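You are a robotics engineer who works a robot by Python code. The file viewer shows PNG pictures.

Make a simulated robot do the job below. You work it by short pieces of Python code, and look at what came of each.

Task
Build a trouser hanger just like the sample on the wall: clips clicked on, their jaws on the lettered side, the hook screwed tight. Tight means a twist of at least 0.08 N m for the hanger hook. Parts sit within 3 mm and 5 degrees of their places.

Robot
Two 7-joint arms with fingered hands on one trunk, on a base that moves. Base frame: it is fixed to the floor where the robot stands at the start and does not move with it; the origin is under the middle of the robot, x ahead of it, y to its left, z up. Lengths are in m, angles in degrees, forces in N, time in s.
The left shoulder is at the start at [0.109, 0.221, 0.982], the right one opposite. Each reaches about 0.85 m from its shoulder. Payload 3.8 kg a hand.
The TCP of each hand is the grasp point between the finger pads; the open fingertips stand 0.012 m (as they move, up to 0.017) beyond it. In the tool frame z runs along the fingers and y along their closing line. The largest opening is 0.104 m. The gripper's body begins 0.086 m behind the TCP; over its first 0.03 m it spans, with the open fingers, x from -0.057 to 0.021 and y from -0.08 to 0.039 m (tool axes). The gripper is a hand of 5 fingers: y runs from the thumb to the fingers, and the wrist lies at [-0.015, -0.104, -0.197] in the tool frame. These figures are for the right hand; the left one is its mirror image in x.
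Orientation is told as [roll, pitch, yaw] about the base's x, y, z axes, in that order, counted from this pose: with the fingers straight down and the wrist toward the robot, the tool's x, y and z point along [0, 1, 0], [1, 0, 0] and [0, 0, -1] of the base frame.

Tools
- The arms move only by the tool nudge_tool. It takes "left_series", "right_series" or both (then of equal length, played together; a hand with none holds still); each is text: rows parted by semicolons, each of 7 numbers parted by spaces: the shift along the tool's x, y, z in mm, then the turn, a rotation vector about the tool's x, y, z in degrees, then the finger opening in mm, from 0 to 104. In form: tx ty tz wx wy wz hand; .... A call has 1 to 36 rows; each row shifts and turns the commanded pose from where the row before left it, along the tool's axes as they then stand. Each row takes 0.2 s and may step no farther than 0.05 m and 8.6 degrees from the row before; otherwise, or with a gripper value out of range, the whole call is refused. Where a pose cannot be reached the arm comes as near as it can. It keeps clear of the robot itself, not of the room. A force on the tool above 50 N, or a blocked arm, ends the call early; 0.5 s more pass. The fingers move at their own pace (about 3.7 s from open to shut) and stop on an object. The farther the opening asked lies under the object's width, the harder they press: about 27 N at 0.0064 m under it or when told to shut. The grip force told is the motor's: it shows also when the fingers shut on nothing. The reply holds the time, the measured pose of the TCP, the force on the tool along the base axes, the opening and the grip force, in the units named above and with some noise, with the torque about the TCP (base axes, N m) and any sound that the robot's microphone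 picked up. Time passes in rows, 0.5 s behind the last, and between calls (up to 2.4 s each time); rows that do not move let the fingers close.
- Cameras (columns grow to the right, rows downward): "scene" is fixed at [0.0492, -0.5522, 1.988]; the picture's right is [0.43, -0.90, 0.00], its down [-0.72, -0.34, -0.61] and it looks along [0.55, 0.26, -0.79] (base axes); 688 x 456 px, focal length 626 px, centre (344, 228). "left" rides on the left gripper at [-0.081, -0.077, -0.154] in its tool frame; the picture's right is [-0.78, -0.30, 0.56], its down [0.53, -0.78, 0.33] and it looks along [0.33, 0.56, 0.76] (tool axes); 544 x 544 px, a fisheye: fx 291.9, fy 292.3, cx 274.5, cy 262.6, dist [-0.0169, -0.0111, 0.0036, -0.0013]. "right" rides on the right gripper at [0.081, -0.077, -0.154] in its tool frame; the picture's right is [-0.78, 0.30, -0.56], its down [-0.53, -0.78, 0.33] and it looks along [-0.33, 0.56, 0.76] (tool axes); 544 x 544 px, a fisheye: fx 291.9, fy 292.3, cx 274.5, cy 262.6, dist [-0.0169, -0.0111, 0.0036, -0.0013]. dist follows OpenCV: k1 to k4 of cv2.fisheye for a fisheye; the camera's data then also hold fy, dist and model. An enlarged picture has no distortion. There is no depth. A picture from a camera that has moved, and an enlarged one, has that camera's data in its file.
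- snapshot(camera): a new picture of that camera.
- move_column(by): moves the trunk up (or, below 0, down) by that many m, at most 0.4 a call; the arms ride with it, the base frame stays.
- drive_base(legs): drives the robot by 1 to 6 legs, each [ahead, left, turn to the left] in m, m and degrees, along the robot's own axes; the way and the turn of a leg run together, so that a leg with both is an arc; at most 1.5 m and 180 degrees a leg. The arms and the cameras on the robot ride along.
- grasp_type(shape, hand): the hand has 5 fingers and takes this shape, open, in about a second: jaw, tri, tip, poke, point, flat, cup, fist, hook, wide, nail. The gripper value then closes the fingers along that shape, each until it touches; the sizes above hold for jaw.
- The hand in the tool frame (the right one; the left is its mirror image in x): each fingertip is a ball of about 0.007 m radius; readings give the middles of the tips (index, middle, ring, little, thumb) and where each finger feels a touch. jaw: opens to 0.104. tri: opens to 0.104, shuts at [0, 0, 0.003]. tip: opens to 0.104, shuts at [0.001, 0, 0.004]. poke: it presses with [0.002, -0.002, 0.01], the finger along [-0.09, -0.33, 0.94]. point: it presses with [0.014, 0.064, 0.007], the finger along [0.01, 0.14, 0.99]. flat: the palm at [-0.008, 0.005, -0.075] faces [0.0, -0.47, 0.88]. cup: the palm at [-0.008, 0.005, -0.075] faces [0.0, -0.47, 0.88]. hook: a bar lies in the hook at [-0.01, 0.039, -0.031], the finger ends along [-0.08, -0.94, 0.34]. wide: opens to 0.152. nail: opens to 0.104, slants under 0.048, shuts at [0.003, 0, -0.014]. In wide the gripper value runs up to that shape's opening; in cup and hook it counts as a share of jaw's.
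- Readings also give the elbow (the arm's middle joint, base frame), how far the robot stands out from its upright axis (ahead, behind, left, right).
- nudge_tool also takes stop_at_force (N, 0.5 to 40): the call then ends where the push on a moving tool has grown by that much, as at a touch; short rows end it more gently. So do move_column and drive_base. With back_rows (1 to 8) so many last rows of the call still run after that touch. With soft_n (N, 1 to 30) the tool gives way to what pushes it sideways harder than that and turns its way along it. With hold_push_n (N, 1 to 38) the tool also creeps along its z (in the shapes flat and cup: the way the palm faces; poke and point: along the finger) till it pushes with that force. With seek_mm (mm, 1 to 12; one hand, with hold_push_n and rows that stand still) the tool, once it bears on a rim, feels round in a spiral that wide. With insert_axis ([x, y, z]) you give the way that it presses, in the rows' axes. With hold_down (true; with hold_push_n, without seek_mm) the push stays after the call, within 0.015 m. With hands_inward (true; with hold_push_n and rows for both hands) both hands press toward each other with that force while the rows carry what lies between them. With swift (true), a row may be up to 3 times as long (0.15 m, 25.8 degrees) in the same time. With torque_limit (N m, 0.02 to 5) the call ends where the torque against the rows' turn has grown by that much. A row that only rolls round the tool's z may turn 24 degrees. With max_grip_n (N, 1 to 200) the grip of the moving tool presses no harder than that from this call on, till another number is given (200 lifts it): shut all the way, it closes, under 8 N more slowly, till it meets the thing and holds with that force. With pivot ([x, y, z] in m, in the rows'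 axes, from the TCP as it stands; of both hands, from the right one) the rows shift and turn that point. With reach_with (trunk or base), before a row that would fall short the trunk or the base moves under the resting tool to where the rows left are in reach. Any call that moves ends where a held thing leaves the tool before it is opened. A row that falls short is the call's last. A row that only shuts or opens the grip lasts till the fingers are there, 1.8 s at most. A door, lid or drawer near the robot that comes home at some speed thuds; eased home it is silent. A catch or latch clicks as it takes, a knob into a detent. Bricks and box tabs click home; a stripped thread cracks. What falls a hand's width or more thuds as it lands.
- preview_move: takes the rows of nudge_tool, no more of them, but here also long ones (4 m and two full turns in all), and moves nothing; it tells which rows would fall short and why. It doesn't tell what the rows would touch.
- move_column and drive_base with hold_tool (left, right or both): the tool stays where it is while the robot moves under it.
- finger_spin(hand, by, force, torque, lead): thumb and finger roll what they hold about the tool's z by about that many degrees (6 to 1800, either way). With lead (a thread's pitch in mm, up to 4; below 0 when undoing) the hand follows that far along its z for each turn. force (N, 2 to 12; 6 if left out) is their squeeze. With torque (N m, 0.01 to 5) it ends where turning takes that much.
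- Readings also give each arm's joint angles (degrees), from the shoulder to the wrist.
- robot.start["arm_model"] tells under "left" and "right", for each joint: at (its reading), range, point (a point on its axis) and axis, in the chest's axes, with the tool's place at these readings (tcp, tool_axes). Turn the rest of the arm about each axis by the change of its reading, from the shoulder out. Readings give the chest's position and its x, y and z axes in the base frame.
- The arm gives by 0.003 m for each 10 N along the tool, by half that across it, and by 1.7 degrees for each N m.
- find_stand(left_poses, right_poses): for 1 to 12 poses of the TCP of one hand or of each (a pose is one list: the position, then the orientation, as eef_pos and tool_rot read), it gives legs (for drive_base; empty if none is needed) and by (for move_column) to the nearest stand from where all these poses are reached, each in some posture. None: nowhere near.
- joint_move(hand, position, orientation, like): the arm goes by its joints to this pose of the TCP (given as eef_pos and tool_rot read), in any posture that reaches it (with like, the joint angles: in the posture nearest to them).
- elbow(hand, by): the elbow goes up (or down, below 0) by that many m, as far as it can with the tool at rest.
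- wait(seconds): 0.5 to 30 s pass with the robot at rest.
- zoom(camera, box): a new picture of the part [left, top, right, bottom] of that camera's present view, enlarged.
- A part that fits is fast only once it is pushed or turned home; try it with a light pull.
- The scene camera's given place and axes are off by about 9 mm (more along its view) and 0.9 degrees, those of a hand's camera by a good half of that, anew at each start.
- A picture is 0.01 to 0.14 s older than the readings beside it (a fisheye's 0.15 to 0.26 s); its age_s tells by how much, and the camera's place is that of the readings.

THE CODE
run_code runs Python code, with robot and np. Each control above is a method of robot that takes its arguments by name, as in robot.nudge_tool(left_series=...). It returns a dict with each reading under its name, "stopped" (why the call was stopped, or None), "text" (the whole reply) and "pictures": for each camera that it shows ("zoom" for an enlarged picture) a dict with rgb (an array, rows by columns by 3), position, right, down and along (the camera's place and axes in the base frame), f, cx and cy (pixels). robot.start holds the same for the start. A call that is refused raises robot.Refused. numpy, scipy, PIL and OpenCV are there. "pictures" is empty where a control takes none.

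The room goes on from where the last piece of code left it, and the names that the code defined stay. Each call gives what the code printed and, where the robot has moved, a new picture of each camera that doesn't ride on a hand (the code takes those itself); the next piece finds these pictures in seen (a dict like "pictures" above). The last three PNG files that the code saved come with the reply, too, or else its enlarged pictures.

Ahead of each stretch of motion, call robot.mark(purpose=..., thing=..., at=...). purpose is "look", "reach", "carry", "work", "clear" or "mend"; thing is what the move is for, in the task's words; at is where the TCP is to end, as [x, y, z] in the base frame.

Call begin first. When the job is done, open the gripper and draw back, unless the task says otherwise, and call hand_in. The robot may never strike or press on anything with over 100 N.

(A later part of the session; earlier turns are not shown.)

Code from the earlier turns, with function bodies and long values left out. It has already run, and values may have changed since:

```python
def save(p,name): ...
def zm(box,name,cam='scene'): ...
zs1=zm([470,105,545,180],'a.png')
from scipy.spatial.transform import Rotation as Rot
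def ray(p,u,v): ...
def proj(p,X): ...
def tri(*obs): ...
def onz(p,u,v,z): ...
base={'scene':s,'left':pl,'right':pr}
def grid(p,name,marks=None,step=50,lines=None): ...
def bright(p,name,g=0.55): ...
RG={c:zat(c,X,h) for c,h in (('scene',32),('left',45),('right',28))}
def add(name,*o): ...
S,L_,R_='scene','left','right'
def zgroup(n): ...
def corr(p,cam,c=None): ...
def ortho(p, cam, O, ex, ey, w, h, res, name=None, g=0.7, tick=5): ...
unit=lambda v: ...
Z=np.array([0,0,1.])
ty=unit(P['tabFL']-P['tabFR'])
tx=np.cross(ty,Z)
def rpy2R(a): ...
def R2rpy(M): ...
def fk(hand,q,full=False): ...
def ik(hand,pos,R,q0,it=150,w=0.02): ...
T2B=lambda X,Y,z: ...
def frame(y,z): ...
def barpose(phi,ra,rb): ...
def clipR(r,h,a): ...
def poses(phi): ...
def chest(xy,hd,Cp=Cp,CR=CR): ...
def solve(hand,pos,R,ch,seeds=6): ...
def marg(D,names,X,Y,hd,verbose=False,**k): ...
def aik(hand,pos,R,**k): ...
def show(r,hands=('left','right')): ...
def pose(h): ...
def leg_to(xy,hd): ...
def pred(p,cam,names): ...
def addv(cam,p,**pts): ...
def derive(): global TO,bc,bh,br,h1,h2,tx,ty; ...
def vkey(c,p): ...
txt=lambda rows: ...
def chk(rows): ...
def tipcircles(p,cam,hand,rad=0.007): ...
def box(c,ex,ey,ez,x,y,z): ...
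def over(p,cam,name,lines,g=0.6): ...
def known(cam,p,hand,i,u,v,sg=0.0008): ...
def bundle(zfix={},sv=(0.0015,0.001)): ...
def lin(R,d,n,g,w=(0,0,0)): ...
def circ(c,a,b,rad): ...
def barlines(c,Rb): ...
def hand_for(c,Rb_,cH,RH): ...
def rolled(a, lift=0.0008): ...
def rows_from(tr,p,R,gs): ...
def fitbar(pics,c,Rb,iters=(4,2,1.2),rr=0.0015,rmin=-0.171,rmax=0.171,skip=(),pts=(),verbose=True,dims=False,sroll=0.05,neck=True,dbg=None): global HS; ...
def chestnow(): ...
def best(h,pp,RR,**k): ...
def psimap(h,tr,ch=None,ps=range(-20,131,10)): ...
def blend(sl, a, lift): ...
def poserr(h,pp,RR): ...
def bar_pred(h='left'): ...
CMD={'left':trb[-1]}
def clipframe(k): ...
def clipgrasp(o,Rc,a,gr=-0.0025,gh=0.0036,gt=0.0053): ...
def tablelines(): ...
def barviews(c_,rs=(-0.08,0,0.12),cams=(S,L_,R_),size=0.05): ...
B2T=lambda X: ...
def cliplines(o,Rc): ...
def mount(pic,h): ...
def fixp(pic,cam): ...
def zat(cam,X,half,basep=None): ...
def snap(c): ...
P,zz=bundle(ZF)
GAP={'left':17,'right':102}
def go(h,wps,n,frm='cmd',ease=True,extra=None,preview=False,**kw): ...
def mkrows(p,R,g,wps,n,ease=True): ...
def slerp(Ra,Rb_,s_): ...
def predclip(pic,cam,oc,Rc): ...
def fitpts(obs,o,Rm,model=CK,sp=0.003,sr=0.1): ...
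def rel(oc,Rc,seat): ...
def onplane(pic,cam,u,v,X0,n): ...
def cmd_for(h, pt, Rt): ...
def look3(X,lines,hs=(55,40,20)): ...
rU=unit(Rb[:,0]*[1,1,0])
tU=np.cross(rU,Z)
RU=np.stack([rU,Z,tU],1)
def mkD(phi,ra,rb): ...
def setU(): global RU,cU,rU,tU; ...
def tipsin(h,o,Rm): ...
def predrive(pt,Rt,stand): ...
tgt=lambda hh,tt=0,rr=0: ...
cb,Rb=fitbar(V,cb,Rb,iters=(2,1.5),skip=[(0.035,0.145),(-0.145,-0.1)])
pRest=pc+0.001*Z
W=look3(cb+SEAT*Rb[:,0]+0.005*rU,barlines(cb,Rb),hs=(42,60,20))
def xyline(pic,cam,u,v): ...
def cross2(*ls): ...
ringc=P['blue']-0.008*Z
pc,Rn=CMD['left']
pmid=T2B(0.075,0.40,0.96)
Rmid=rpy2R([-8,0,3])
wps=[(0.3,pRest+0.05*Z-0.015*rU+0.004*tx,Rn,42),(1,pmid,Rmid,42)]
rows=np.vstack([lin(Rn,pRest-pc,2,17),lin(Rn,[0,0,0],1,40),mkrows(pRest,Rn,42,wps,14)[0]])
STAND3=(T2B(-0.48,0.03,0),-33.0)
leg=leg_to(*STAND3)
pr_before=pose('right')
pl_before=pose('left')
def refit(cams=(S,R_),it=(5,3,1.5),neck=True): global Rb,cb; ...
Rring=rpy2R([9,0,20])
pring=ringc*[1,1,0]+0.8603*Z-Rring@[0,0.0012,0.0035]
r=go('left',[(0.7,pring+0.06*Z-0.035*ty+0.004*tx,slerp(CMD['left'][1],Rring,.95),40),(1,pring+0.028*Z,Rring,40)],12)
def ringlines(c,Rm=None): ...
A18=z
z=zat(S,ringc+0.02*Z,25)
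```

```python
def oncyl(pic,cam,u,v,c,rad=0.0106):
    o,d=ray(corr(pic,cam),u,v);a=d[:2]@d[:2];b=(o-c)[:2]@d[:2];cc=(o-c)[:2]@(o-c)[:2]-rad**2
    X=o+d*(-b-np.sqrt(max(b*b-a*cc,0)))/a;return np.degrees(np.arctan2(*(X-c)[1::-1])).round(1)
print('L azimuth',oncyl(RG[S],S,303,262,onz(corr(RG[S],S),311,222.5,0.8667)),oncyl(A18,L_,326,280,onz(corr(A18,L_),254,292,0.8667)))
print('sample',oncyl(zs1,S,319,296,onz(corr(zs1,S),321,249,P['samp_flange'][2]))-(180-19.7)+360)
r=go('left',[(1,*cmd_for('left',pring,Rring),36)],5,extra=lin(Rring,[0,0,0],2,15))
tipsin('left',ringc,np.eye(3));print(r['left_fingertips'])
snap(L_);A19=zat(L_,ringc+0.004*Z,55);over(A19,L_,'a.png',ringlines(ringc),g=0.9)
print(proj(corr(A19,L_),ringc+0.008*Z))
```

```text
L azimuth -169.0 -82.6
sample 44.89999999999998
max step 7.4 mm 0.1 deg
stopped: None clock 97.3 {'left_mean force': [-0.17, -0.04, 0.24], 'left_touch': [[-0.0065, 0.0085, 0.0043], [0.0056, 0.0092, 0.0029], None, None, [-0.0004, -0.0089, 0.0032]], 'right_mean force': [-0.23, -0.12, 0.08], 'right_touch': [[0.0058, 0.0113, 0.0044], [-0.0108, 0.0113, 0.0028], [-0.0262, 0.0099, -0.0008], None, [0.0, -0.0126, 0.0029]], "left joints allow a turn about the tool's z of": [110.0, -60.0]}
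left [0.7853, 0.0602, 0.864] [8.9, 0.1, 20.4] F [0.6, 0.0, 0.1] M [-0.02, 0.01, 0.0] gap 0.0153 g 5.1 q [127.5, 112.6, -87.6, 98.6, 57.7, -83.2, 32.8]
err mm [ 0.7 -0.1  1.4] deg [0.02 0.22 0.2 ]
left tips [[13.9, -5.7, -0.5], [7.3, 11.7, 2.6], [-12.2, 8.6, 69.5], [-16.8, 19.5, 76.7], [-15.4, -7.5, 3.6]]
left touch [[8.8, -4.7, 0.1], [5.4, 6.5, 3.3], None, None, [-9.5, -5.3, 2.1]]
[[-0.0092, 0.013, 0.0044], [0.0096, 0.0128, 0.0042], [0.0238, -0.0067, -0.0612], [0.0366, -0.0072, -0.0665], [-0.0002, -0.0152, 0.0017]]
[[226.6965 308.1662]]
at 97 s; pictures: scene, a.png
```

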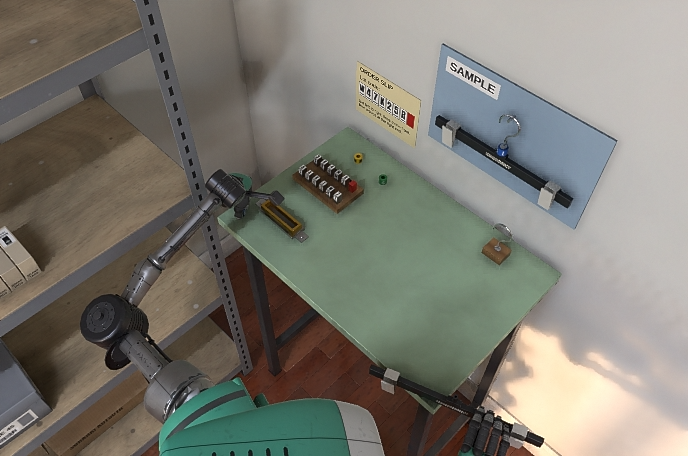

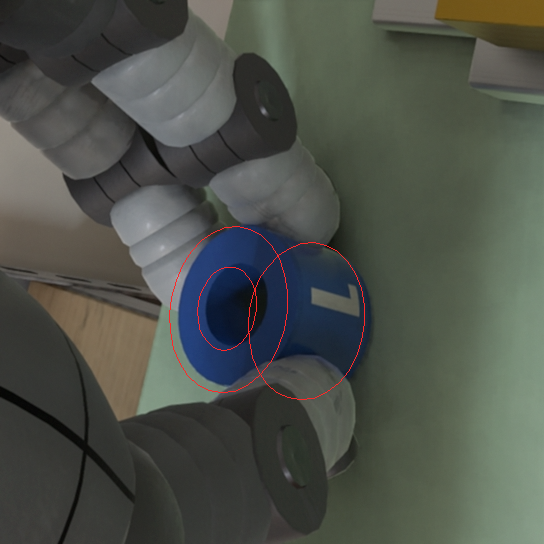

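```python
p,R=pose('left');rc=onz(corr(A19,L_),236,305,0.8667)-0.008*Z;print(R.T@(rc-p))
gH,RgH=R.T@(rc-p),R.T@np.eye(3)
Rz=lambda a:Rot.from_euler('z',a,degrees=True).as_matrix()
neckTop=cb+0.0358*Rb[:,1]-0.002*Z
pp,Rp=hand_for(neckTop+0.008*Z+0.010*Z,Rz(-54),gH,RgH);pc,Rn=CMD['left']
wps=[(0.17,pc+0.055*Z+0.04*(pp-pc),slerp(Rn,Rp,.02),12),(0.83,pp+0.04*Z-0.05*(pp-pc),slerp(Rn,Rp,.95),12),(1,pp,Rp,12)]
rowsL,tr=mkrows(pc,Rn,12,wps,24);rowsL=np.vstack([lin(Rn,[0,0,0],1,12),rowsL])
pR,RR=CMD['right'];rowsR=np.vstack([lin(RR,[0,0,0],6,13),lin(RR,-0.003*Z,3,13),lin(RR,[0,0,0],len(rowsL)-9,13)])
print(len(rowsL),chk(rowsL));t_=robot.preview_move(left_series=txt(np.vstack([rowsL,lin(Rp,-0.027*Z,2,12)])))['text'];print(t_)
assert t_.startswith('every')
robot.mark(purpose='carry',thing='blue size ring',at=(pp-0.026*Z).round(4).tolist())
r=show(robot.nudge_tool(left_series=txt(rowsL),right_series=txt(rowsR)));CMD['left']=(pp,Rp);CMD['right']=(pR-0.003*Z,RR);GAP['left']=12;poserr('left',pp,Rp)
V=refit()
p,R=pose('left');rc,Rg=p+R@gH,R@RgH
W=look3(neckTop+0.008*Z,barlines(cb,Rb)+ringlines(rc,Rg),hs=(45,50,16))
for w,c in zip(W,(R_,L_,S)): print(c,proj(corr(w,c),[rc+0.008*Rg[:,2],rc-0.008*Rg[:,2],cb+.036*Rb[:,1]]).round(0).tolist())
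```

```text
[-0.0008  0.0015  0.0052]
35 max step 45.2 mm 3.9 deg
Traceback (most recent call last):
  File "code82", line 10, in <module>
    print(len(rowsL),chk(rowsL));t_=robot.preview_move(left_series=txt(np.vstack([rowsL,lin(Rp,-0.027*Z,2,12)])))['text'];print(t_)
                                    ~~~~~~~~~~~~~~~~~~^^^^^^^^^^^^^^^^^^^^^^^^^^^^^^^^^^^^^^^^^^^^^^^^^^^^^^^^^^^
Refused: the rows must be a list of 1 to 36 entries
at 97 s; pictures: none, as the robot has not moved
```

```python
wps=[(0.14,pc+0.055*Z+0.05*(pp-pc),slerp(Rn,Rp,.02),12),(0.86,pp+0.04*Z-0.07*(pp-pc),slerp(Rn,Rp,.95),12),(1,pp,Rp,12)]
rowsL,tr=mkrows(pc,Rn,12,wps,24);rowsL=np.vstack([lin(Rn,[0,0,0],1,12),rowsL])
rowsR=np.vstack([lin(RR,[0,0,0],6,13),lin(RR,-0.003*Z,3,13),lin(RR,[0,0,0],len(rowsL)-9,13)])
print(len(rowsL),chk(rowsL));t_=robot.preview_move(left_series=txt(np.vstack([rowsL,lin(Rp,-0.027*Z,1,12)])))['text'];print(t_)
assert t_.startswith('every')
robot.mark(purpose='carry',thing='blue size ring',at=(pp-0.026*Z).round(4).tolist())
r=show(robot.nudge_tool(left_series=txt(rowsL),right_series=txt(rowsR)));CMD['left']=(pp,Rp);CMD['right']=(pR-0.003*Z,RR);GAP['left']=12;poserr('left',pp,Rp)
V=refit()
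p,R=pose('left');rc,Rg=p+R@gH,R@RgH
W=look3(neckTop+0.008*Z,[],hs=(45,50,16))
for w,c in zip(W,(R_,L_,S)): print(c,proj(corr(w,c),[rc+0.008*Rg[:,2],rc-0.008*Rg[:,2],cb+.036*Rb[:,1]]).round(0).tolist())
```

```text
29 max step 45.5 mm 4.3 deg
every row is in reach
left fingertips at the last pose, as now bent (base frame): [[0.555, -0.554, 0.887], [0.565, -0.539, 0.89], [0.551, -0.524, 0.957], [0.557, -0.515, 0.964], [0.536, -0.531, 0.891]]
stopped: None clock 103.6 {'left_touch': [[-0.0064, 0.0088, 0.0033], [0.0059, 0.0084, 0.003], None, None, [0.0002, -0.0086, 0.0028]], 'right_touch': [[0.0062, 0.0128, 0.004], [-0.0111, 0.0113, 0.0028], [-0.0277, 0.0092, -0.0009], None, [0.0001, -0.0121, 0.0029]], "left joints allow a turn about the tool's z of": [210.0, -130.0], "right joints allow a turn about the tool's z of": [170.0, -290.0]}
left [0.55, -0.5382, 0.9199] [8.9, 0.3, -33.7] F [0.3, -0.4, 0.2] M [-0.01, 0.01, -0.03] gap 0.0147 g 11.4 q [128.9, 37.9, -83.4, 120.8, 73.7, -99.8, 75.7]
right [0.5495, -0.5997, 0.8598] [-78.2, -85.3, 79.4] F [0.6, -0.6, 0.5] M [0.04, -0.02, -0.04] gap 0.0183 g 21.2 q [87.0, 44.9, -106.2, 118.3, -85.0, -68.8, 130.0]
err mm [ 1.8  2.2 -1.2] deg [ 0.11  0.17 -0.1 ]
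n [(26, 0.07), (19, 0.32), (25, 0.18), (24, 0.17), (29, 0.12), (31, 0.12), (37, 0.13), (18, 0.22)] neck 19 0.04 moved [ 0.8 -2.2 -0.2] [-0.05  0.11 -1.77]
bar in table [ 0.0276 -0.0208  0.8618] phi 19.7 chord -0.0821468019954095 -0.02207297545831526
[ 0.9119 -0.0108 -1.3571]
right [[331.0, 170.0], [275.0, 249.0], [275.0, 312.0]]
left [[135.0, 314.0], [220.0, 327.0], [282.0, 310.0]]
scene [[342.0, 226.0], [324.0, 276.0], [341.0, 326.0]]
at 104 s; pictures: scene, a.png, b.png, c.png
```

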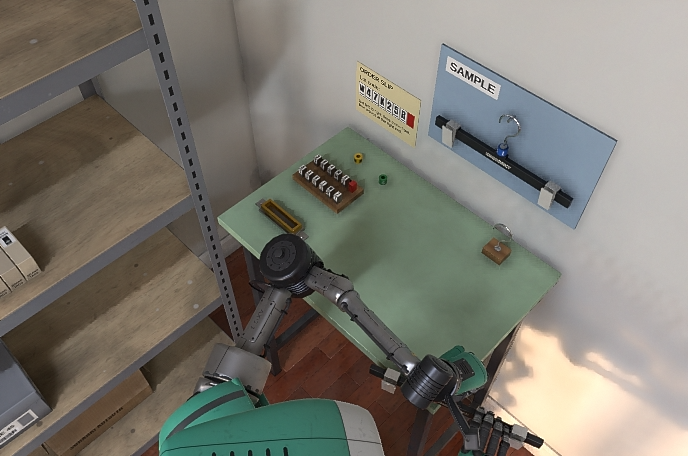

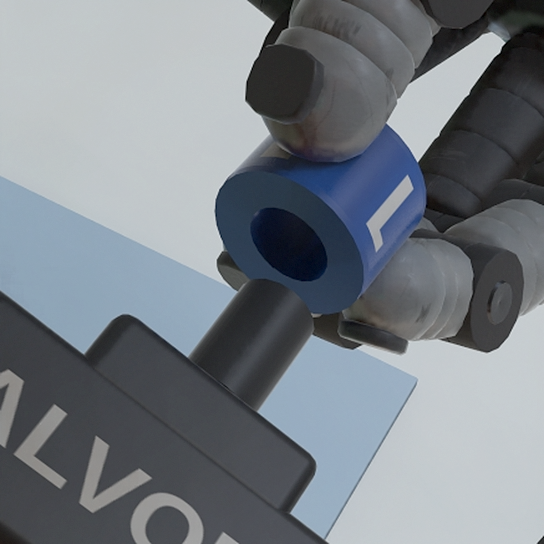

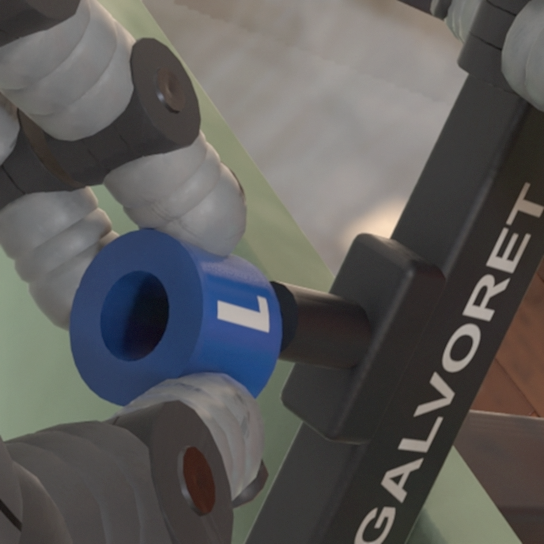

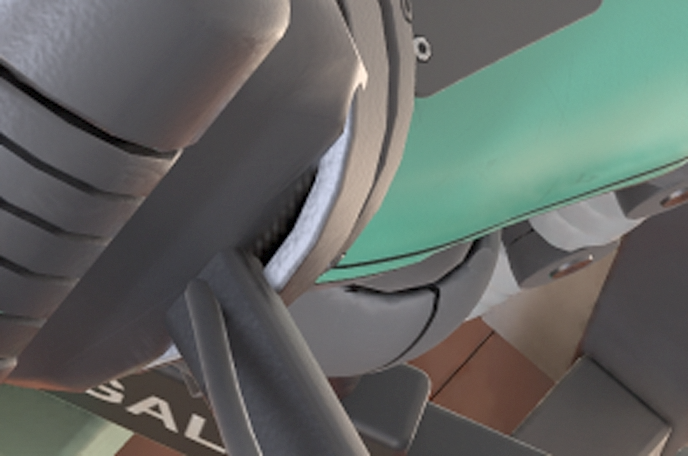

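```python
cR,cL=corr(W[0],R_),corr(W[1],L_)
Xr,e1=tri((cR,289,244),(cL,219,329));Xn,e2=tri((cR,276.5,311),(cL,274,321));print(RU.T@(Xr-Xn)*1000,e1,e2,Rb.T@(Xn-cb)*1000,(Xr-(rc-.008*Z))*1000)
Xc,e=tri((cR,321,464),(cL,449,272));print('boss corner',Rb.T@(Xc-cb)*1000,e)
for w,c,n in zip(W[:2],(R_,L_),'ab'): over(w,c,n+'.png',[circ(Xn,rU,tU,.00475),circ(Xn-.016*Rb[:,1],rU,tU,.00475),circ(Xr,rU,tU,.0105),circ(Xr,rU,tU,.0052),circ(Xr+.016*Z,rU,tU,.0105)],g=0.7)
```

```text
[-2.8444  9.5079 -0.319 ] [0.4, 0.4] [0.9, 0.9] [-0.7661 36.5245 -0.066 ] [-1.0801 -0.5578  1.2727]
boss corner [13.2039 17.0463  8.8087] [0.2, 0.2]
at 104 s; pictures: a.png, b.png
```

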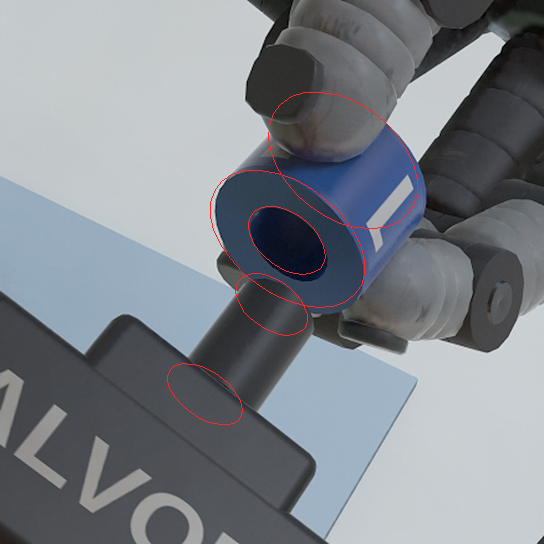

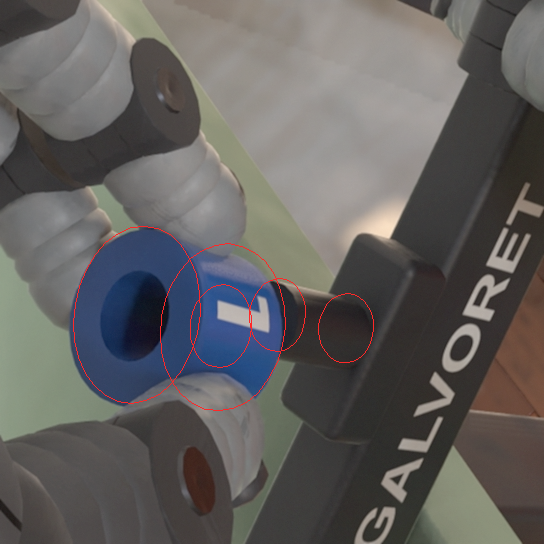

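```python
pR,RR=CMD['right'];piv=cb+Rb@[-0.022,-0.0116,0];dR=Rot.from_rotvec(np.radians(1.0)*tU).as_matrix();pR2,RR2=piv+dR@(pR-piv),dR@RR
pc,Rn=CMD['left'];p2=pc+RU@[0.002,-0.006,0.0003]
r=show(robot.nudge_tool(left_series=txt(mkrows(pc,Rn,12,[(1,p2,Rn,12)],3)[0]),right_series=txt(mkrows(pR,RR,13,[(1,pR2,RR2,13)],3)[0])));CMD['left']=(p2,Rn);CMD['right']=(pR2,RR2)
def look2(X,hs=(40,45),lines=[],g=0.7):
    out=[]
    for cam,hh,n in zip((R_,L_),hs,'ab'):
        snap(cam);z=zat(cam,X,hh);over(z,cam,n+'.png',lines,g=g);out.append(z)
    return out
W=look2(neckTop+0.003*Z)
```

```text
stopped: None clock 104.6 {'left_touch': [[-0.0057, 0.0084, 0.0031], [0.0061, 0.009, 0.0026], None, None, [0.0005, -0.0091, 0.0031]], 'right_touch': [[0.0059, 0.0127, 0.0034], [-0.0113, 0.0109, 0.003], [-0.0273, 0.0097, 0.0], None, [-0.0001, -0.0122, 0.0028]], "left joints allow a turn about the tool's z of": [210.0, -130.0], "right joints allow a turn about the tool's z of": [170.0, -290.0]}
left [0.5496, -0.5423, 0.912] [8.9, 0.3, -33.7] F [0.7, -0.4, 0.3] M [0.0, -0.08, 0.02] gap 0.0147 g 11.4 q [128.4, 37.6, -83.8, 121.0, 73.0, -99.5, 76.3]
right [0.55, -0.5991, 0.862] [-79.7, -84.4, 80.8] F [-0.2, -0.2, 0.9] M [0.04, -0.01, -0.06] gap 0.0183 g 20.9 q [87.3, 45.1, -106.2, 118.6, -85.1, -68.4, 129.2]
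at 105 s; pictures: scene, a.png, b.png
```

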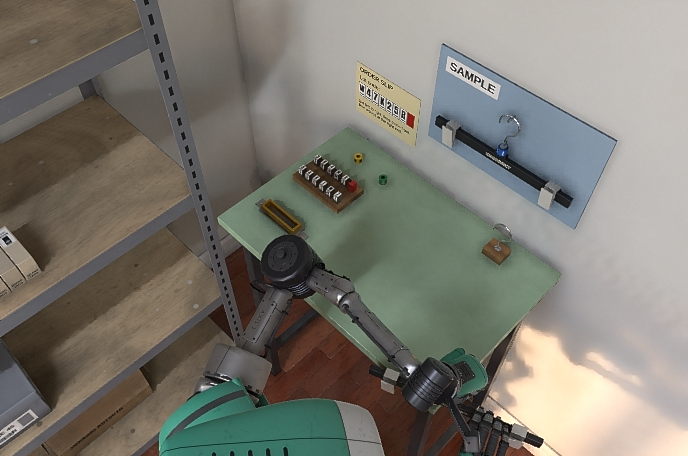

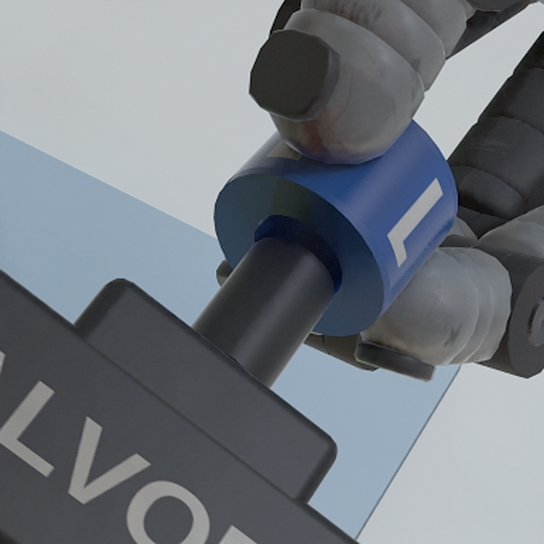

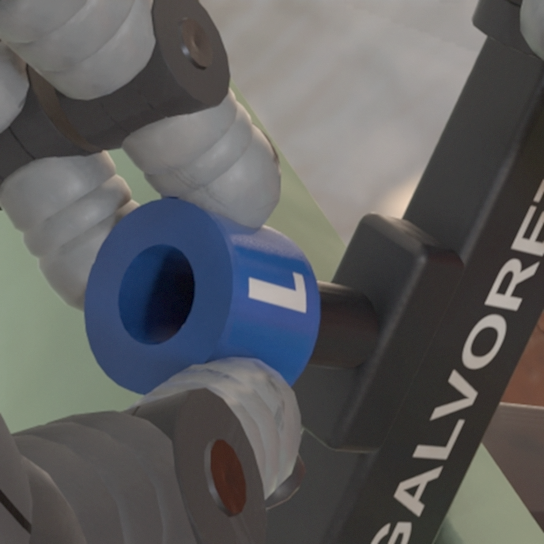

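```python
pc,Rn=CMD['left'];p_before=pose('left')[0]
r=go('left',[(0.12,pc+0.0004*rU-0.002*Z,Rn,12),(1,pc+0.0002*rU-0.0205*Z,Rn,12)],9,ease=False,stop_at_force=5)
print(RU.T@(pose('left')[0]-p_before)*1000,r['right_eef_pos'],r.get('heard'))
W=look2(neckTop-0.003*Z)
```

```text
max step 2.7 mm 0.0 deg
stopped: None clock 107.5 {'left_touch': [[-0.0068, 0.0072, 0.0036], [0.0059, 0.0088, 0.0034], None, None, [0.0008, -0.0086, 0.0022]], 'right_touch': [[0.0067, 0.0124, 0.0036], [-0.0104, 0.0106, 0.0026], [-0.0267, 0.0085, 0.0003], None, [-0.0002, -0.0121, 0.0031]], "left joints allow a turn about the tool's z of": [220.0, -130.0]}
left [0.5487, -0.5426, 0.8943] [8.9, 0.3, -33.7] F [0.3, 1.1, 2.5] M [-0.01, 0.02, 0.0] gap 0.0152 g 13.2 q [128.6, 38.0, -86.8, 122.3, 71.7, -97.4, 78.0]
err mm [ 0.8  0.  -0.3] deg [ 0.11  0.17 -0.1 ]
[  0.3003 -17.7      0.8999] [0.5501, -0.5993, 0.8615] None
at 107 s; pictures: scene, a.png, b.png
```

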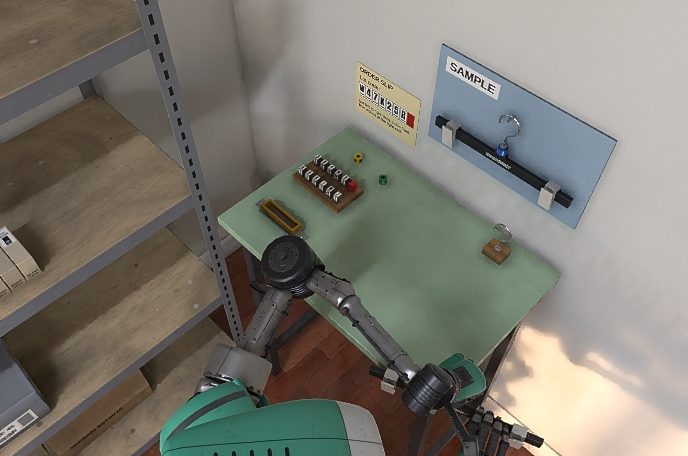

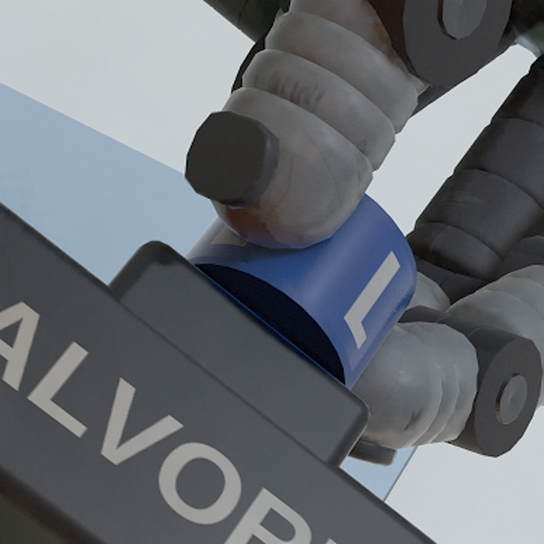

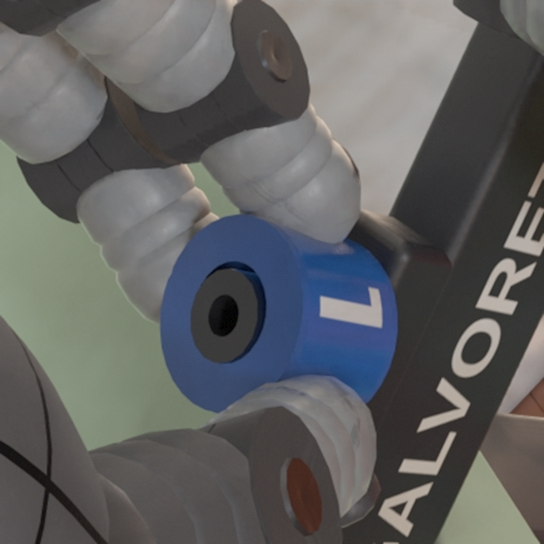

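```python
pc,Rn=CMD['left'];pUp=pc+0.055*Z+0.012*tx
robot.mark(purpose='clear',thing='blue size ring',at=pUp.round(4).tolist())
rows=np.vstack([lin(Rn,0.001*Z,1,32),mkrows(pc+0.001*Z,Rn,32,[(0.45,pc+0.022*Z,Rn,36),(1,pUp,Rn,50)],5)[0]])
r=show(robot.nudge_tool(left_series=txt(rows)),['left']);CMD['left']=(pUp,Rn)
r=show(robot.grasp_type(shape='tip',hand='left'),['left']);print(r['left_fingertips'])
apex=P['flange']+0.078*Z;print(B2T(apex),B2T(P['samp_flange']))
Rh=rpy2R([0,-12,-20]);ph=apex-Rh@[-0.0005,0,0.003]
wps=[(0.72,ph+0.055*Z-0.075*tx-0.01*ty,slerp(Rn,Rh,.9),22),(1,ph-0.026*Rh[:,2],Rh,22)]
tr=go('left',wps,16,preview=True,extra=lin(Rh,0.026*Rh[:,2],2,22))
print([B2T(a).round(3).tolist() for a,b in tr[8:]])
W=look2(neckTop-0.003*Z)
```

```text
stopped: None clock 109.1 {'right_touch': [[0.0057, 0.0131, 0.0038], [-0.0113, 0.0116, 0.0034], [-0.0261, 0.0085, 0.0], None, [-0.0002, -0.0123, 0.0034]], "left joints allow a turn about the tool's z of": [170.0, -120.0]}
left [0.5599, -0.5451, 0.9471] [8.9, 0.4, -33.7] F [-0.7, 0.6, -0.3] M [0.0, -0.01, 0.01] gap 0.0501 g 0.0 q [131.9, 36.6, -82.2, 115.8, 76.3, -100.4, 71.9]
stopped: None clock 110.0 {'right_touch': [[0.0062, 0.0131, 0.0042], [-0.0108, 0.0113, 0.0035], [-0.0271, 0.008, -0.0007], None, [0.0003, -0.012, 0.0034]]}
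left [0.5598, -0.5451, 0.9468] [8.9, 0.3, -33.7] F [-0.8, 0.5, -0.7] M [-0.01, 0.04, 0.0] gap 0.1012 g 0.0 q [131.9, 36.7, -82.2, 115.8, 76.2, -100.4, 72.0]
[[-0.0016, 0.0566, 0.0032], [0.0094, -0.0041, -0.0422], [0.0254, -0.0065, -0.0542], [0.0366, -0.0081, -0.0625], [0.0003, -0.0587, 0.0021]]
[0.3746 0.1348 0.9503] [0.4333 0.2149 1.0904]
max step 33.1 mm 2.1 deg
every row is in reach
left fingertips at the last pose, as now bent (base frame): [[0.982, -0.532, 0.961], [0.921, -0.499, 0.992], [0.921, -0.482, 1.004], [0.923, -0.47, 1.011], [0.876, -0.492, 0.938]]
[[0.257, 0.109, 1.007], [0.281, 0.119, 1.008], [0.302, 0.126, 1.008], [0.321, 0.132, 1.005], [0.337, 0.134, 0.998], [0.35, 0.135, 0.991], [0.361, 0.136, 0.984], [0.369, 0.135, 0.979]]
at 110 s; pictures: scene, a.png, b.png
```

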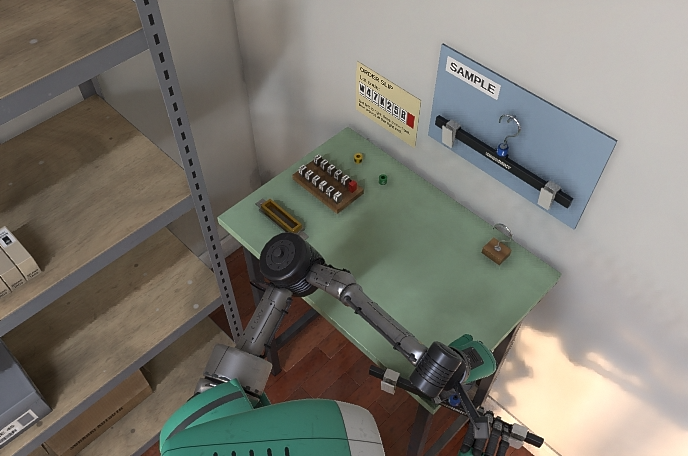

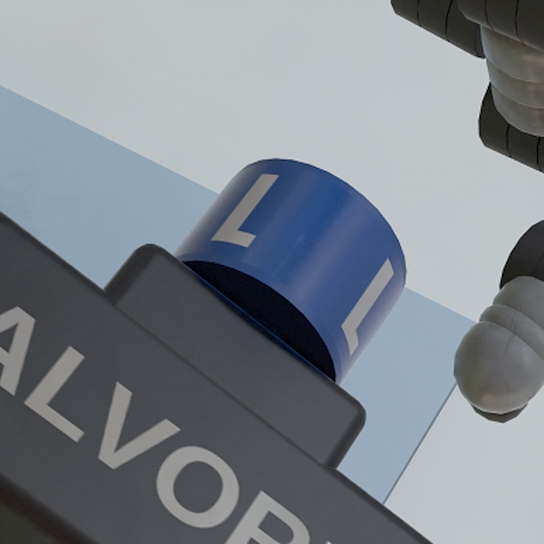

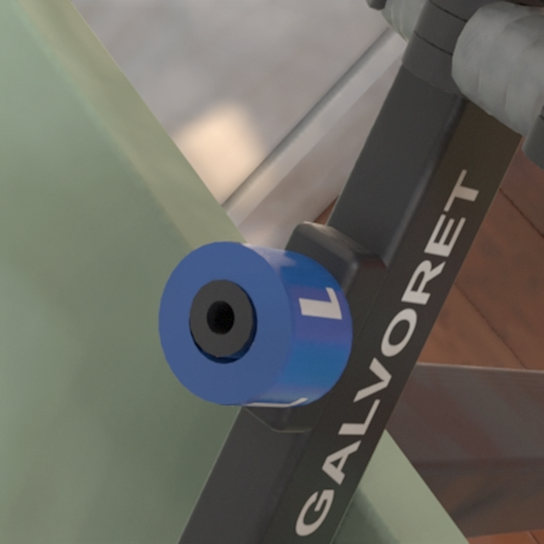

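```python
robot.mark(purpose='reach',thing='hanger hook',at=ph.round(4).tolist())
r=go('left',wps,17);print(r['left_fingertips'],r['chest position'])
HOOK=[(0,-14),(0,0),(0,21),(3,28),(15,38)]+[(22.5*np.cos(a),55.5+22.5*np.sin(a)) for a in np.radians(np.arange(-35,196,10))]
def hooklines(f,d,up):
    return [[f+(a*d+b*up)/1000 for a,b in HOOK],circ(f,d,np.cross(up,d),.007)]
hd=unit((P['flange']-P['hooktip'])*[1,1,0]);print(np.degrees(np.arctan2(hd[1],hd[0])))
snap(L_);z=zat(L_,apex-0.02*Z,85);over(z,L_,'a.png',hooklines(P['flange'],hd,Z)+tipcircles(z,L_,'left'),g=0.9);A20=z
V=refit(neck=False)
z=zat(S,apex+0.01*Z,40);over(z,S,'b.png',hooklines(P['flange'],hd,Z)+tipcircles(z,S,'left'),g=0.9)
S9=zat(S,cb+0.036*Z,14);over(S9,S,'c.png',[],g=0.6);print(proj(corr(S9,S),cb+0.036*Rb[:,1]))
```

```text
max step 31.2 mm 1.9 deg
stopped: None clock 114.5 {'right_touch': [[0.0052, 0.0131, 0.0044], [-0.0112, 0.0112, 0.0031], [-0.0269, 0.0087, 0.0001], None, [-0.0003, -0.0112, 0.0029]], "left joints allow a turn about the tool's z of": [50.0, -50.0]}
left [0.9245, -0.5099, 0.9772] [0.2, -11.9, -20.1] F [0.7, 0.8, 0.2] M [-0.02, 0.0, 0.03] gap 0.0218 g 0.0 q [124.0, 35.5, -83.4, 55.5, 63.9, -67.1, 34.9]
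err mm [ 0.6  0.1 -1.4] deg [ 0.22  0.03 -0.06]
[[-0.0003, 0.0177, 0.004], [0.0086, -0.004, -0.0468], [0.0254, -0.0065, -0.0542], [0.0365, -0.0078, -0.0618], [-0.0006, -0.0192, 0.0026]] [0.1497, -0.3625, 0.9972]
-108.49430917232539
n [(27, 0.04), (41, 0.03), (36, 0.03), (24, 0.22), (25, 0.19), (26, 0.04), (15, 0.05), (18, 0.22)] neck 0 nan moved [-0.7  0.6  0.8] [-0.17  0.54  0.98]
bar in table [ 0.0267 -0.0205  0.8624] phi 20.2 chord -0.0773347906515279 -0.021787364616748586
[ 0.7466 -0.0024 -0.3694]
[[336.9622 306.071 ]]
at 115 s; pictures: scene, a.png, b.png, c.png
```

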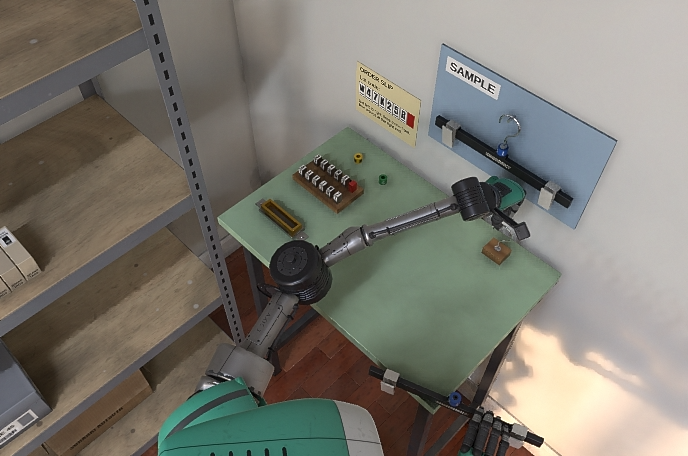

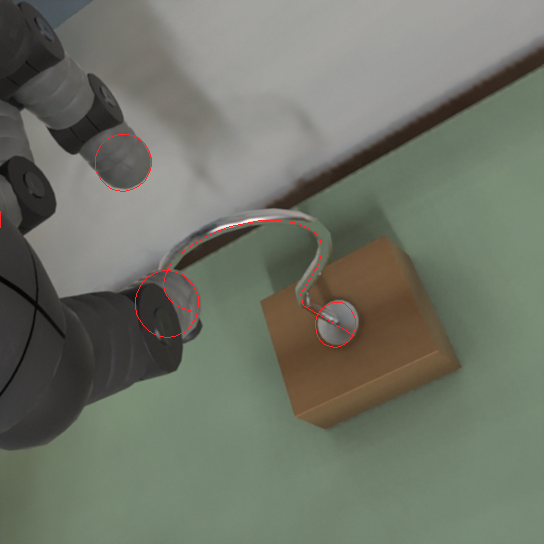

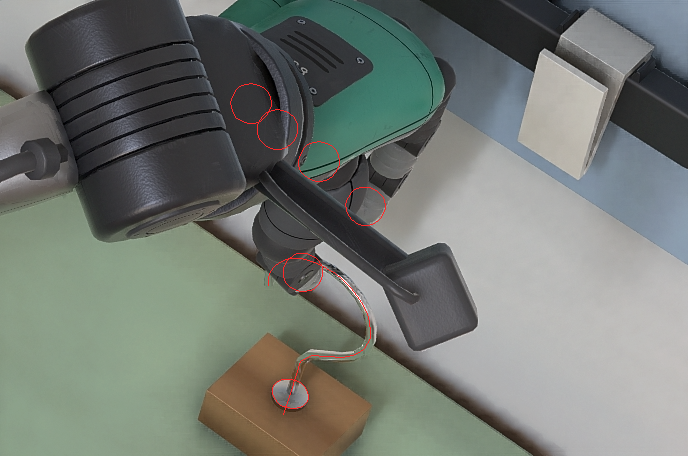

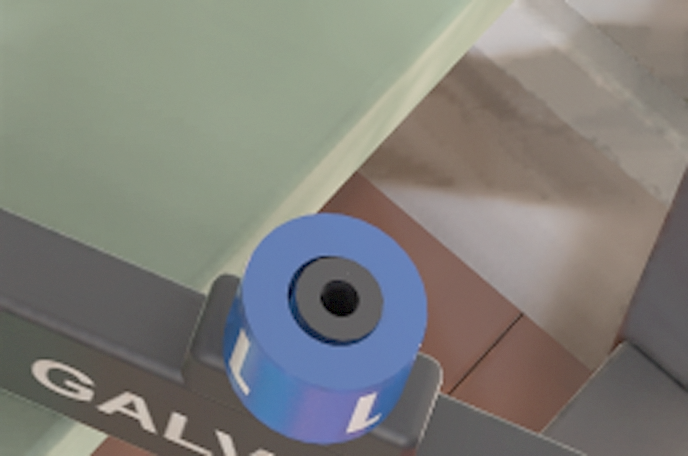

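```python
ph2=ph+0.0012*tx-0.0005*Z
r=go('left',[(1,ph2,Rh,16)],4)
Rhk=np.stack([hd,np.cross(Z,hd),Z],1);tipsin('left',apex,Rhk)
snap(L_);z=zat(L_,apex-0.01*Z,60);over(z,L_,'a.png',hooklines(P['flange'],hd,Z)+tipcircles(z,L_,'left'),g=0.9);A20=z;print(proj(corr(z,L_),[apex,P['flange']]))
z=zat(S,apex,20);over(z,S,'b.png',hooklines(P['flange'],hd,Z)+tipcircles(z,S,'left'),g=0.9)
```

```text
max step 8.1 mm 0.0 deg
stopped: None clock 115.8 {'right_touch': [[0.0056, 0.0128, 0.0043], [-0.0113, 0.0109, 0.0033], [-0.0272, 0.0084, 0.0003], None, [0.0002, -0.0117, 0.0029]], "left joints allow a turn about the tool's z of": [50.0, -50.0]}
left [0.93, -0.5105, 0.952] [0.2, -11.9, -20.1] F [0.8, 0.1, -0.6] M [0.04, 0.03, 0.03] gap 0.013 g 0.1 q [121.4, 35.8, -83.5, 55.6, 62.7, -64.8, 35.8]
err mm [-0.1  1.8 -0.7] deg [ 0.22  0.03 -0.06]
left tips [[-2.1, 15.3, 1.0], [-10.9, -13.4, 46.7], [-27.8, -16.9, 53.5], [-39.0, -19.4, 60.7], [-2.0, -15.3, -5.3]]
[[204.0009 280.6438]
 [453.2594 425.9002]]
at 116 s; pictures: scene, a.png, b.png
```

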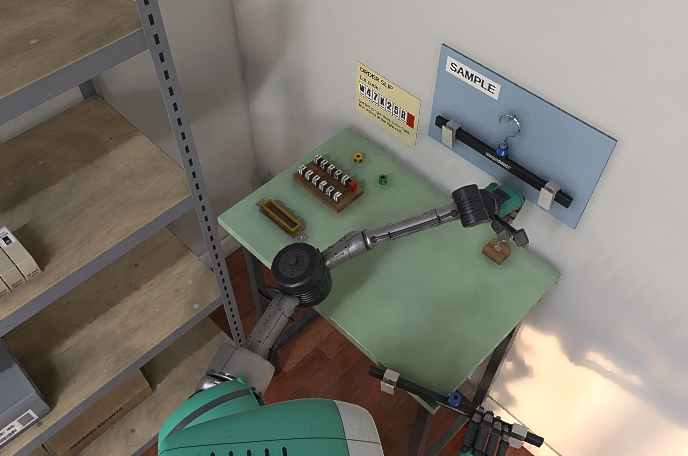

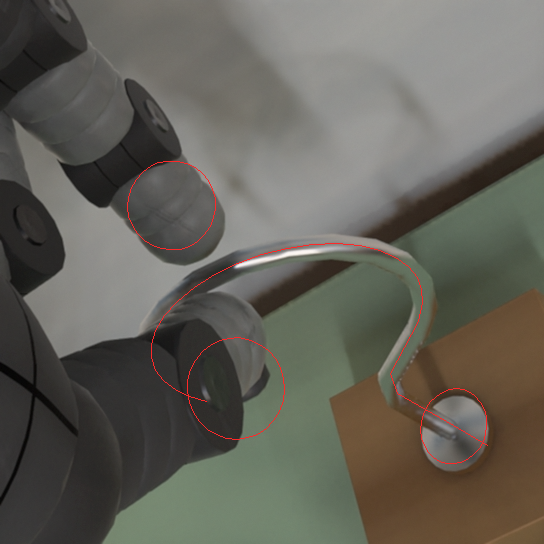

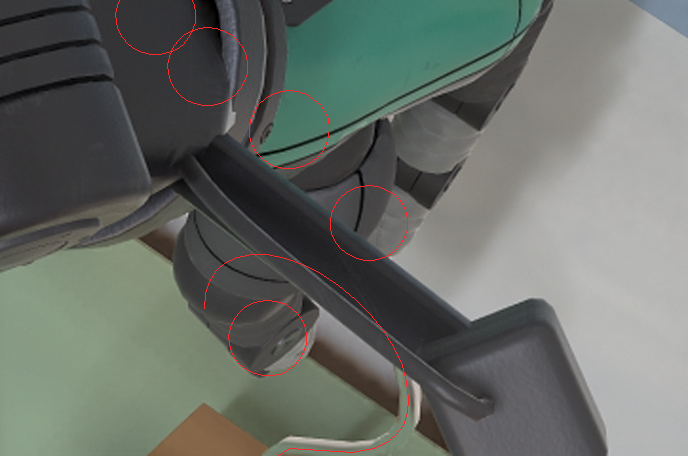

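```python
ph3=ph2+0.0015*hd+0.001*Z
r=go('left',[(1,ph3,Rh,12)],2,extra=lin(Rh,[0,0,0],3,0),max_grip_n=10)
tipsin('left',apex,Rhk);print(r['left_fingertips'])
snap(L_);z=zat(L_,apex-0.015*Z,60);over(z,L_,'a.png',hooklines(P['flange'],hd,Z)+tipcircles(z,L_,'left'),g=0.9);A20=z;print(proj(corr(z,L_),[apex,P['flange']]))
z=zat(S,apex-0.04*Z,25);over(z,S,'b.png',hooklines(P['flange'],hd,Z),g=0.9)
```

```text
max step 0.9 mm 0.0 deg
stopped: None clock 117.9 {'left_mean force': [-0.09, 0.13, -0.07], 'left_touch': [[-0.002, 0.0014, -0.0013], None, None, None, [-0.0005, -0.0019, -0.001]], 'right_mean force': [0.11, -0.01, 0.84], 'right_touch': [[0.0051, 0.0138, 0.0036], [-0.0112, 0.0109, 0.0035], [-0.0271, 0.0085, 0.0], None, [-0.0001, -0.0121, 0.0023]], "left joints allow a turn about the tool's z of": [50.0, -50.0]}
left [0.9304, -0.5127, 0.9523] [0.2, -11.9, -20.1] F [-0.4, 0.2, 0.9] M [0.01, 0.03, 0.01] gap 0.0001 g 9.8 q [121.4, 35.5, -83.5, 55.4, 62.7, -64.8, 35.8]
err mm [ 0.8  1.  -1.4] deg [ 0.22  0.03 -0.06]
left tips [[2.9, 5.7, -0.9], [-9.6, -13.5, 55.4], [-24.9, -17.8, 61.2], [-37.0, -18.7, 67.8], [-0.5, -4.8, -1.3]]
left touch [[1.9, 2.1, 3.6], None, None, None, [0.3, -1.1, 2.6]]
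[[-0.0029, 0.0041, 0.0038], [0.0092, -0.0034, -0.0552], [0.0244, -0.0069, -0.0618], [0.0365, -0.0067, -0.0685], [0.0002, -0.0064, 0.002]]
[[187.339  267.2248]
 [434.9417 408.0504]]
at 118 s; pictures: scene, a.png, b.png
```

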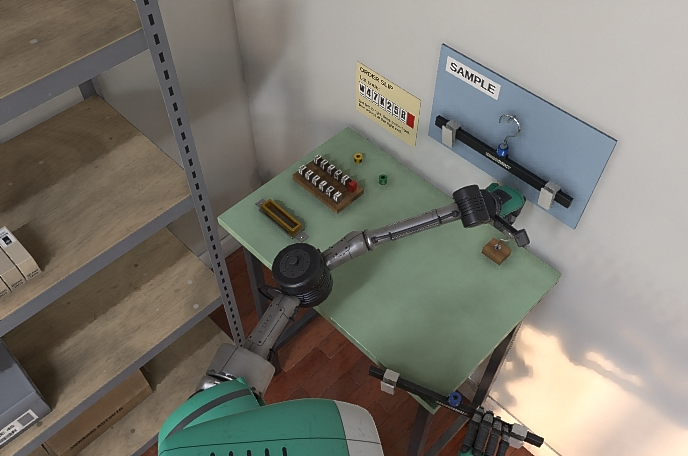

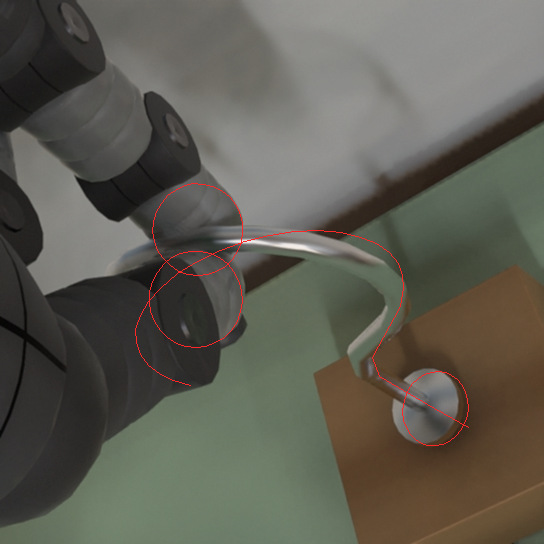

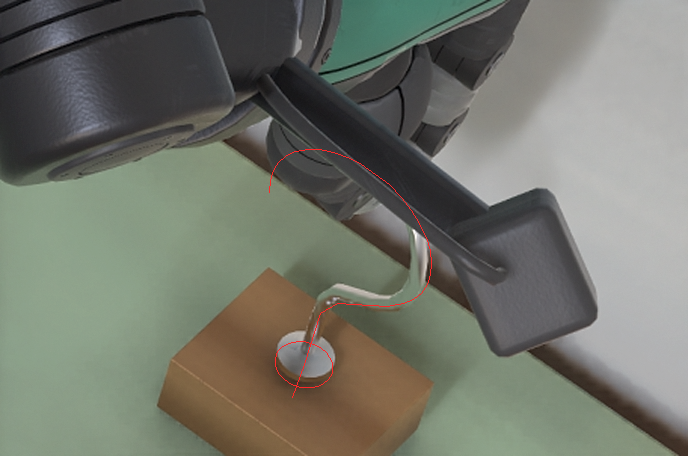

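```python
hole=cb+0.0362*Rb[:,1]
robot.mark(purpose='carry',thing='hanger hook',at=(hole+0.088*Z).round(4).tolist())
r=go('left',[(1,ph3+0.024*Z,Rh,0)],6);print(r['left_fingertips'])
snap(L_);z=zat(L_,apex-0.012*Z,60);over(z,L_,'a.png',[],g=0.9);A21=z
S10=zat(S,apex-0.04*Z,22);over(S10,S,'b.png',[],g=0.9)
```

```text
max step 5.0 mm 0.0 deg
stopped: None clock 119.4 {'left_touch': [[-0.0015, 0.0015, -0.0007], None, None, None, [-0.0017, -0.0017, -0.0004]], 'right_touch': [[0.0061, 0.0127, 0.0046], [-0.0112, 0.0118, 0.0027], [-0.0271, 0.0092, 0.0002], None, [-0.0007, -0.0124, 0.0027]], "left joints allow a turn about the tool's z of": [40.0, -40.0]}
left [0.9304, -0.5136, 0.9767] [0.3, -12.0, -20.3] F [-0.2, -0.1, -0.6] M [-0.01, -0.01, 0.0] gap 0.0001 g 10.0 q [123.3, 33.5, -82.2, 52.0, 63.4, -66.6, 33.3]
err mm [ 0.8  0.1 -1. ] deg [ 0.28 -0.1  -0.24]
[[-0.0029, 0.0041, 0.0038], [0.0094, -0.0034, -0.059], [0.0246, -0.0037, -0.0658], [0.037, -0.0047, -0.0698], [-0.0017, -0.0062, 0.0018]]
at 119 s; pictures: scene, a.png, b.png
```

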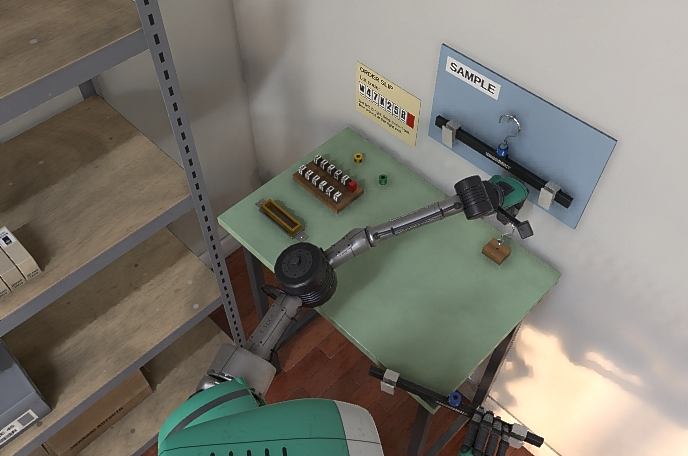

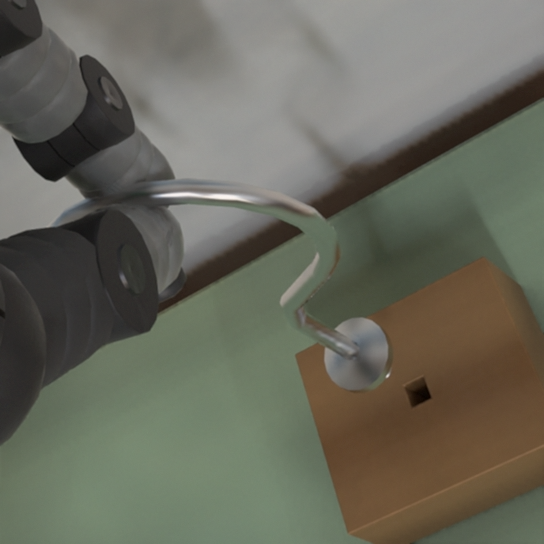

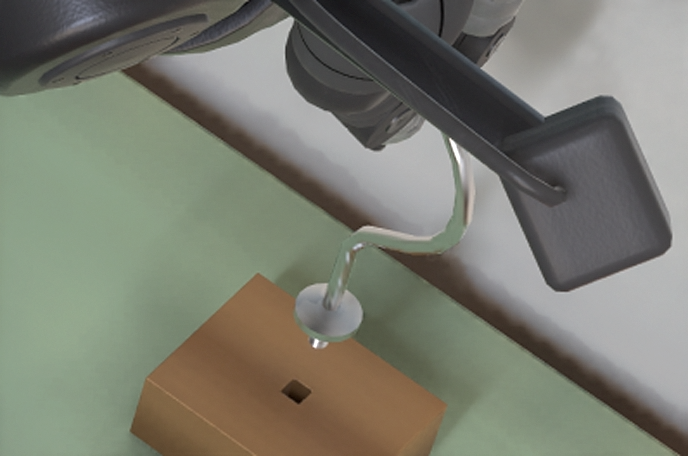

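```python
pc,Rn=CMD['left'];Rp=rpy2R([0,-12,-15]);pp=hole+0.100*Z
wps=[(0.25,pc+0.015*Z+0.2*(pp-pc),Rn,0),(0.85,pp+0.012*Z-0.06*(pp-pc),Rp,0),(1,pp,Rp,0)]
tr=go('left',wps,20,preview=True,extra=lin(Rp,-0.02*Z,2,0))
r=go('left',wps,20);print(r['left_fingertips'])
V=refit(neck=False);hole=cb+0.0362*Rb[:,1]
snap(R_);snap(L_)
H1=zat(R_,hole+0.04*Z,70);over(H1,R_,'a.png',[],g=0.9)
H2=zat(L_,hole+0.04*Z,60);over(H2,L_,'b.png',[],g=0.8)
H3=zat(S,hole+0.03*Z,20);over(H3,S,'c.png',[],g=0.8)
p,R=pose('left')
for w,c in zip((H1,H2,H3),(R_,L_,S)): print(c,proj(corr(w,c),[hole,hole+0.023*Z,p]).round(0).tolist())
```

```text
max step 36.0 mm 0.8 deg
every row is in reach
left fingertips at the last pose, as now bent (base frame): [[0.553, -0.545, 0.974], [0.537, -0.529, 1.034], [0.539, -0.513, 1.041], [0.54, -0.501, 1.045], [0.544, -0.541, 0.974]]
max step 36.0 mm 0.8 deg
stopped: None clock 123.7 {'left_touch': [[-0.003, 0.0013, -0.0031], None, None, None, [-0.003, -0.0022, -0.0029]], 'right_touch': [[0.0061, 0.012, 0.0041], [-0.01, 0.0113, 0.0032], [-0.0273, 0.0087, -0.001], None, [-0.0002, -0.0118, 0.0028]], "left joints allow a turn about the tool's z of": [230.0, -100.0]}
left [0.5492, -0.5404, 0.9984] [0.2, -12.2, -15.3] F [-0.3, -0.6, 0.5] M [-0.01, -0.03, -0.03] gap 0.0004 g 9.7 q [146.4, 34.8, -89.4, 119.6, 77.2, -103.1, 96.6]
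err mm [ 0.1  1.5 -0.2] deg [ 0.14 -0.24 -0.26]
[[-0.0029, 0.0041, 0.0038], [0.0094, -0.0034, -0.059], [0.0246, -0.0037, -0.0658], [0.037, -0.0047, -0.0698], [-0.0016, -0.0058, 0.0022]]
n [(25, 0.09), (11, 0.11), (18, 0.07), (24, 0.09), (29, 0.24), (30, 0.06), (21, 0.12), (18, 0.09)] neck 0 nan moved [-0.2 -0.4 -0.3] [-0.05 -0.23 -0.14]
bar in table [ 0.0269 -0.0202  0.8621] phi 19.9 chord -0.07892398220256253 -0.021459475618583947
[ 0.6922 -0.0031 -0.5077]
right [[198.0, 401.0], [249.0, 331.0], [378.0, 143.0]]
left [[328.0, 341.0], [277.0, 310.0], [40.0, 180.0]]
scene [[311.0, 349.0], [331.0, 292.0], [395.0, 85.0]]
at 124 s; pictures: scene, a.png, b.png, c.png
```

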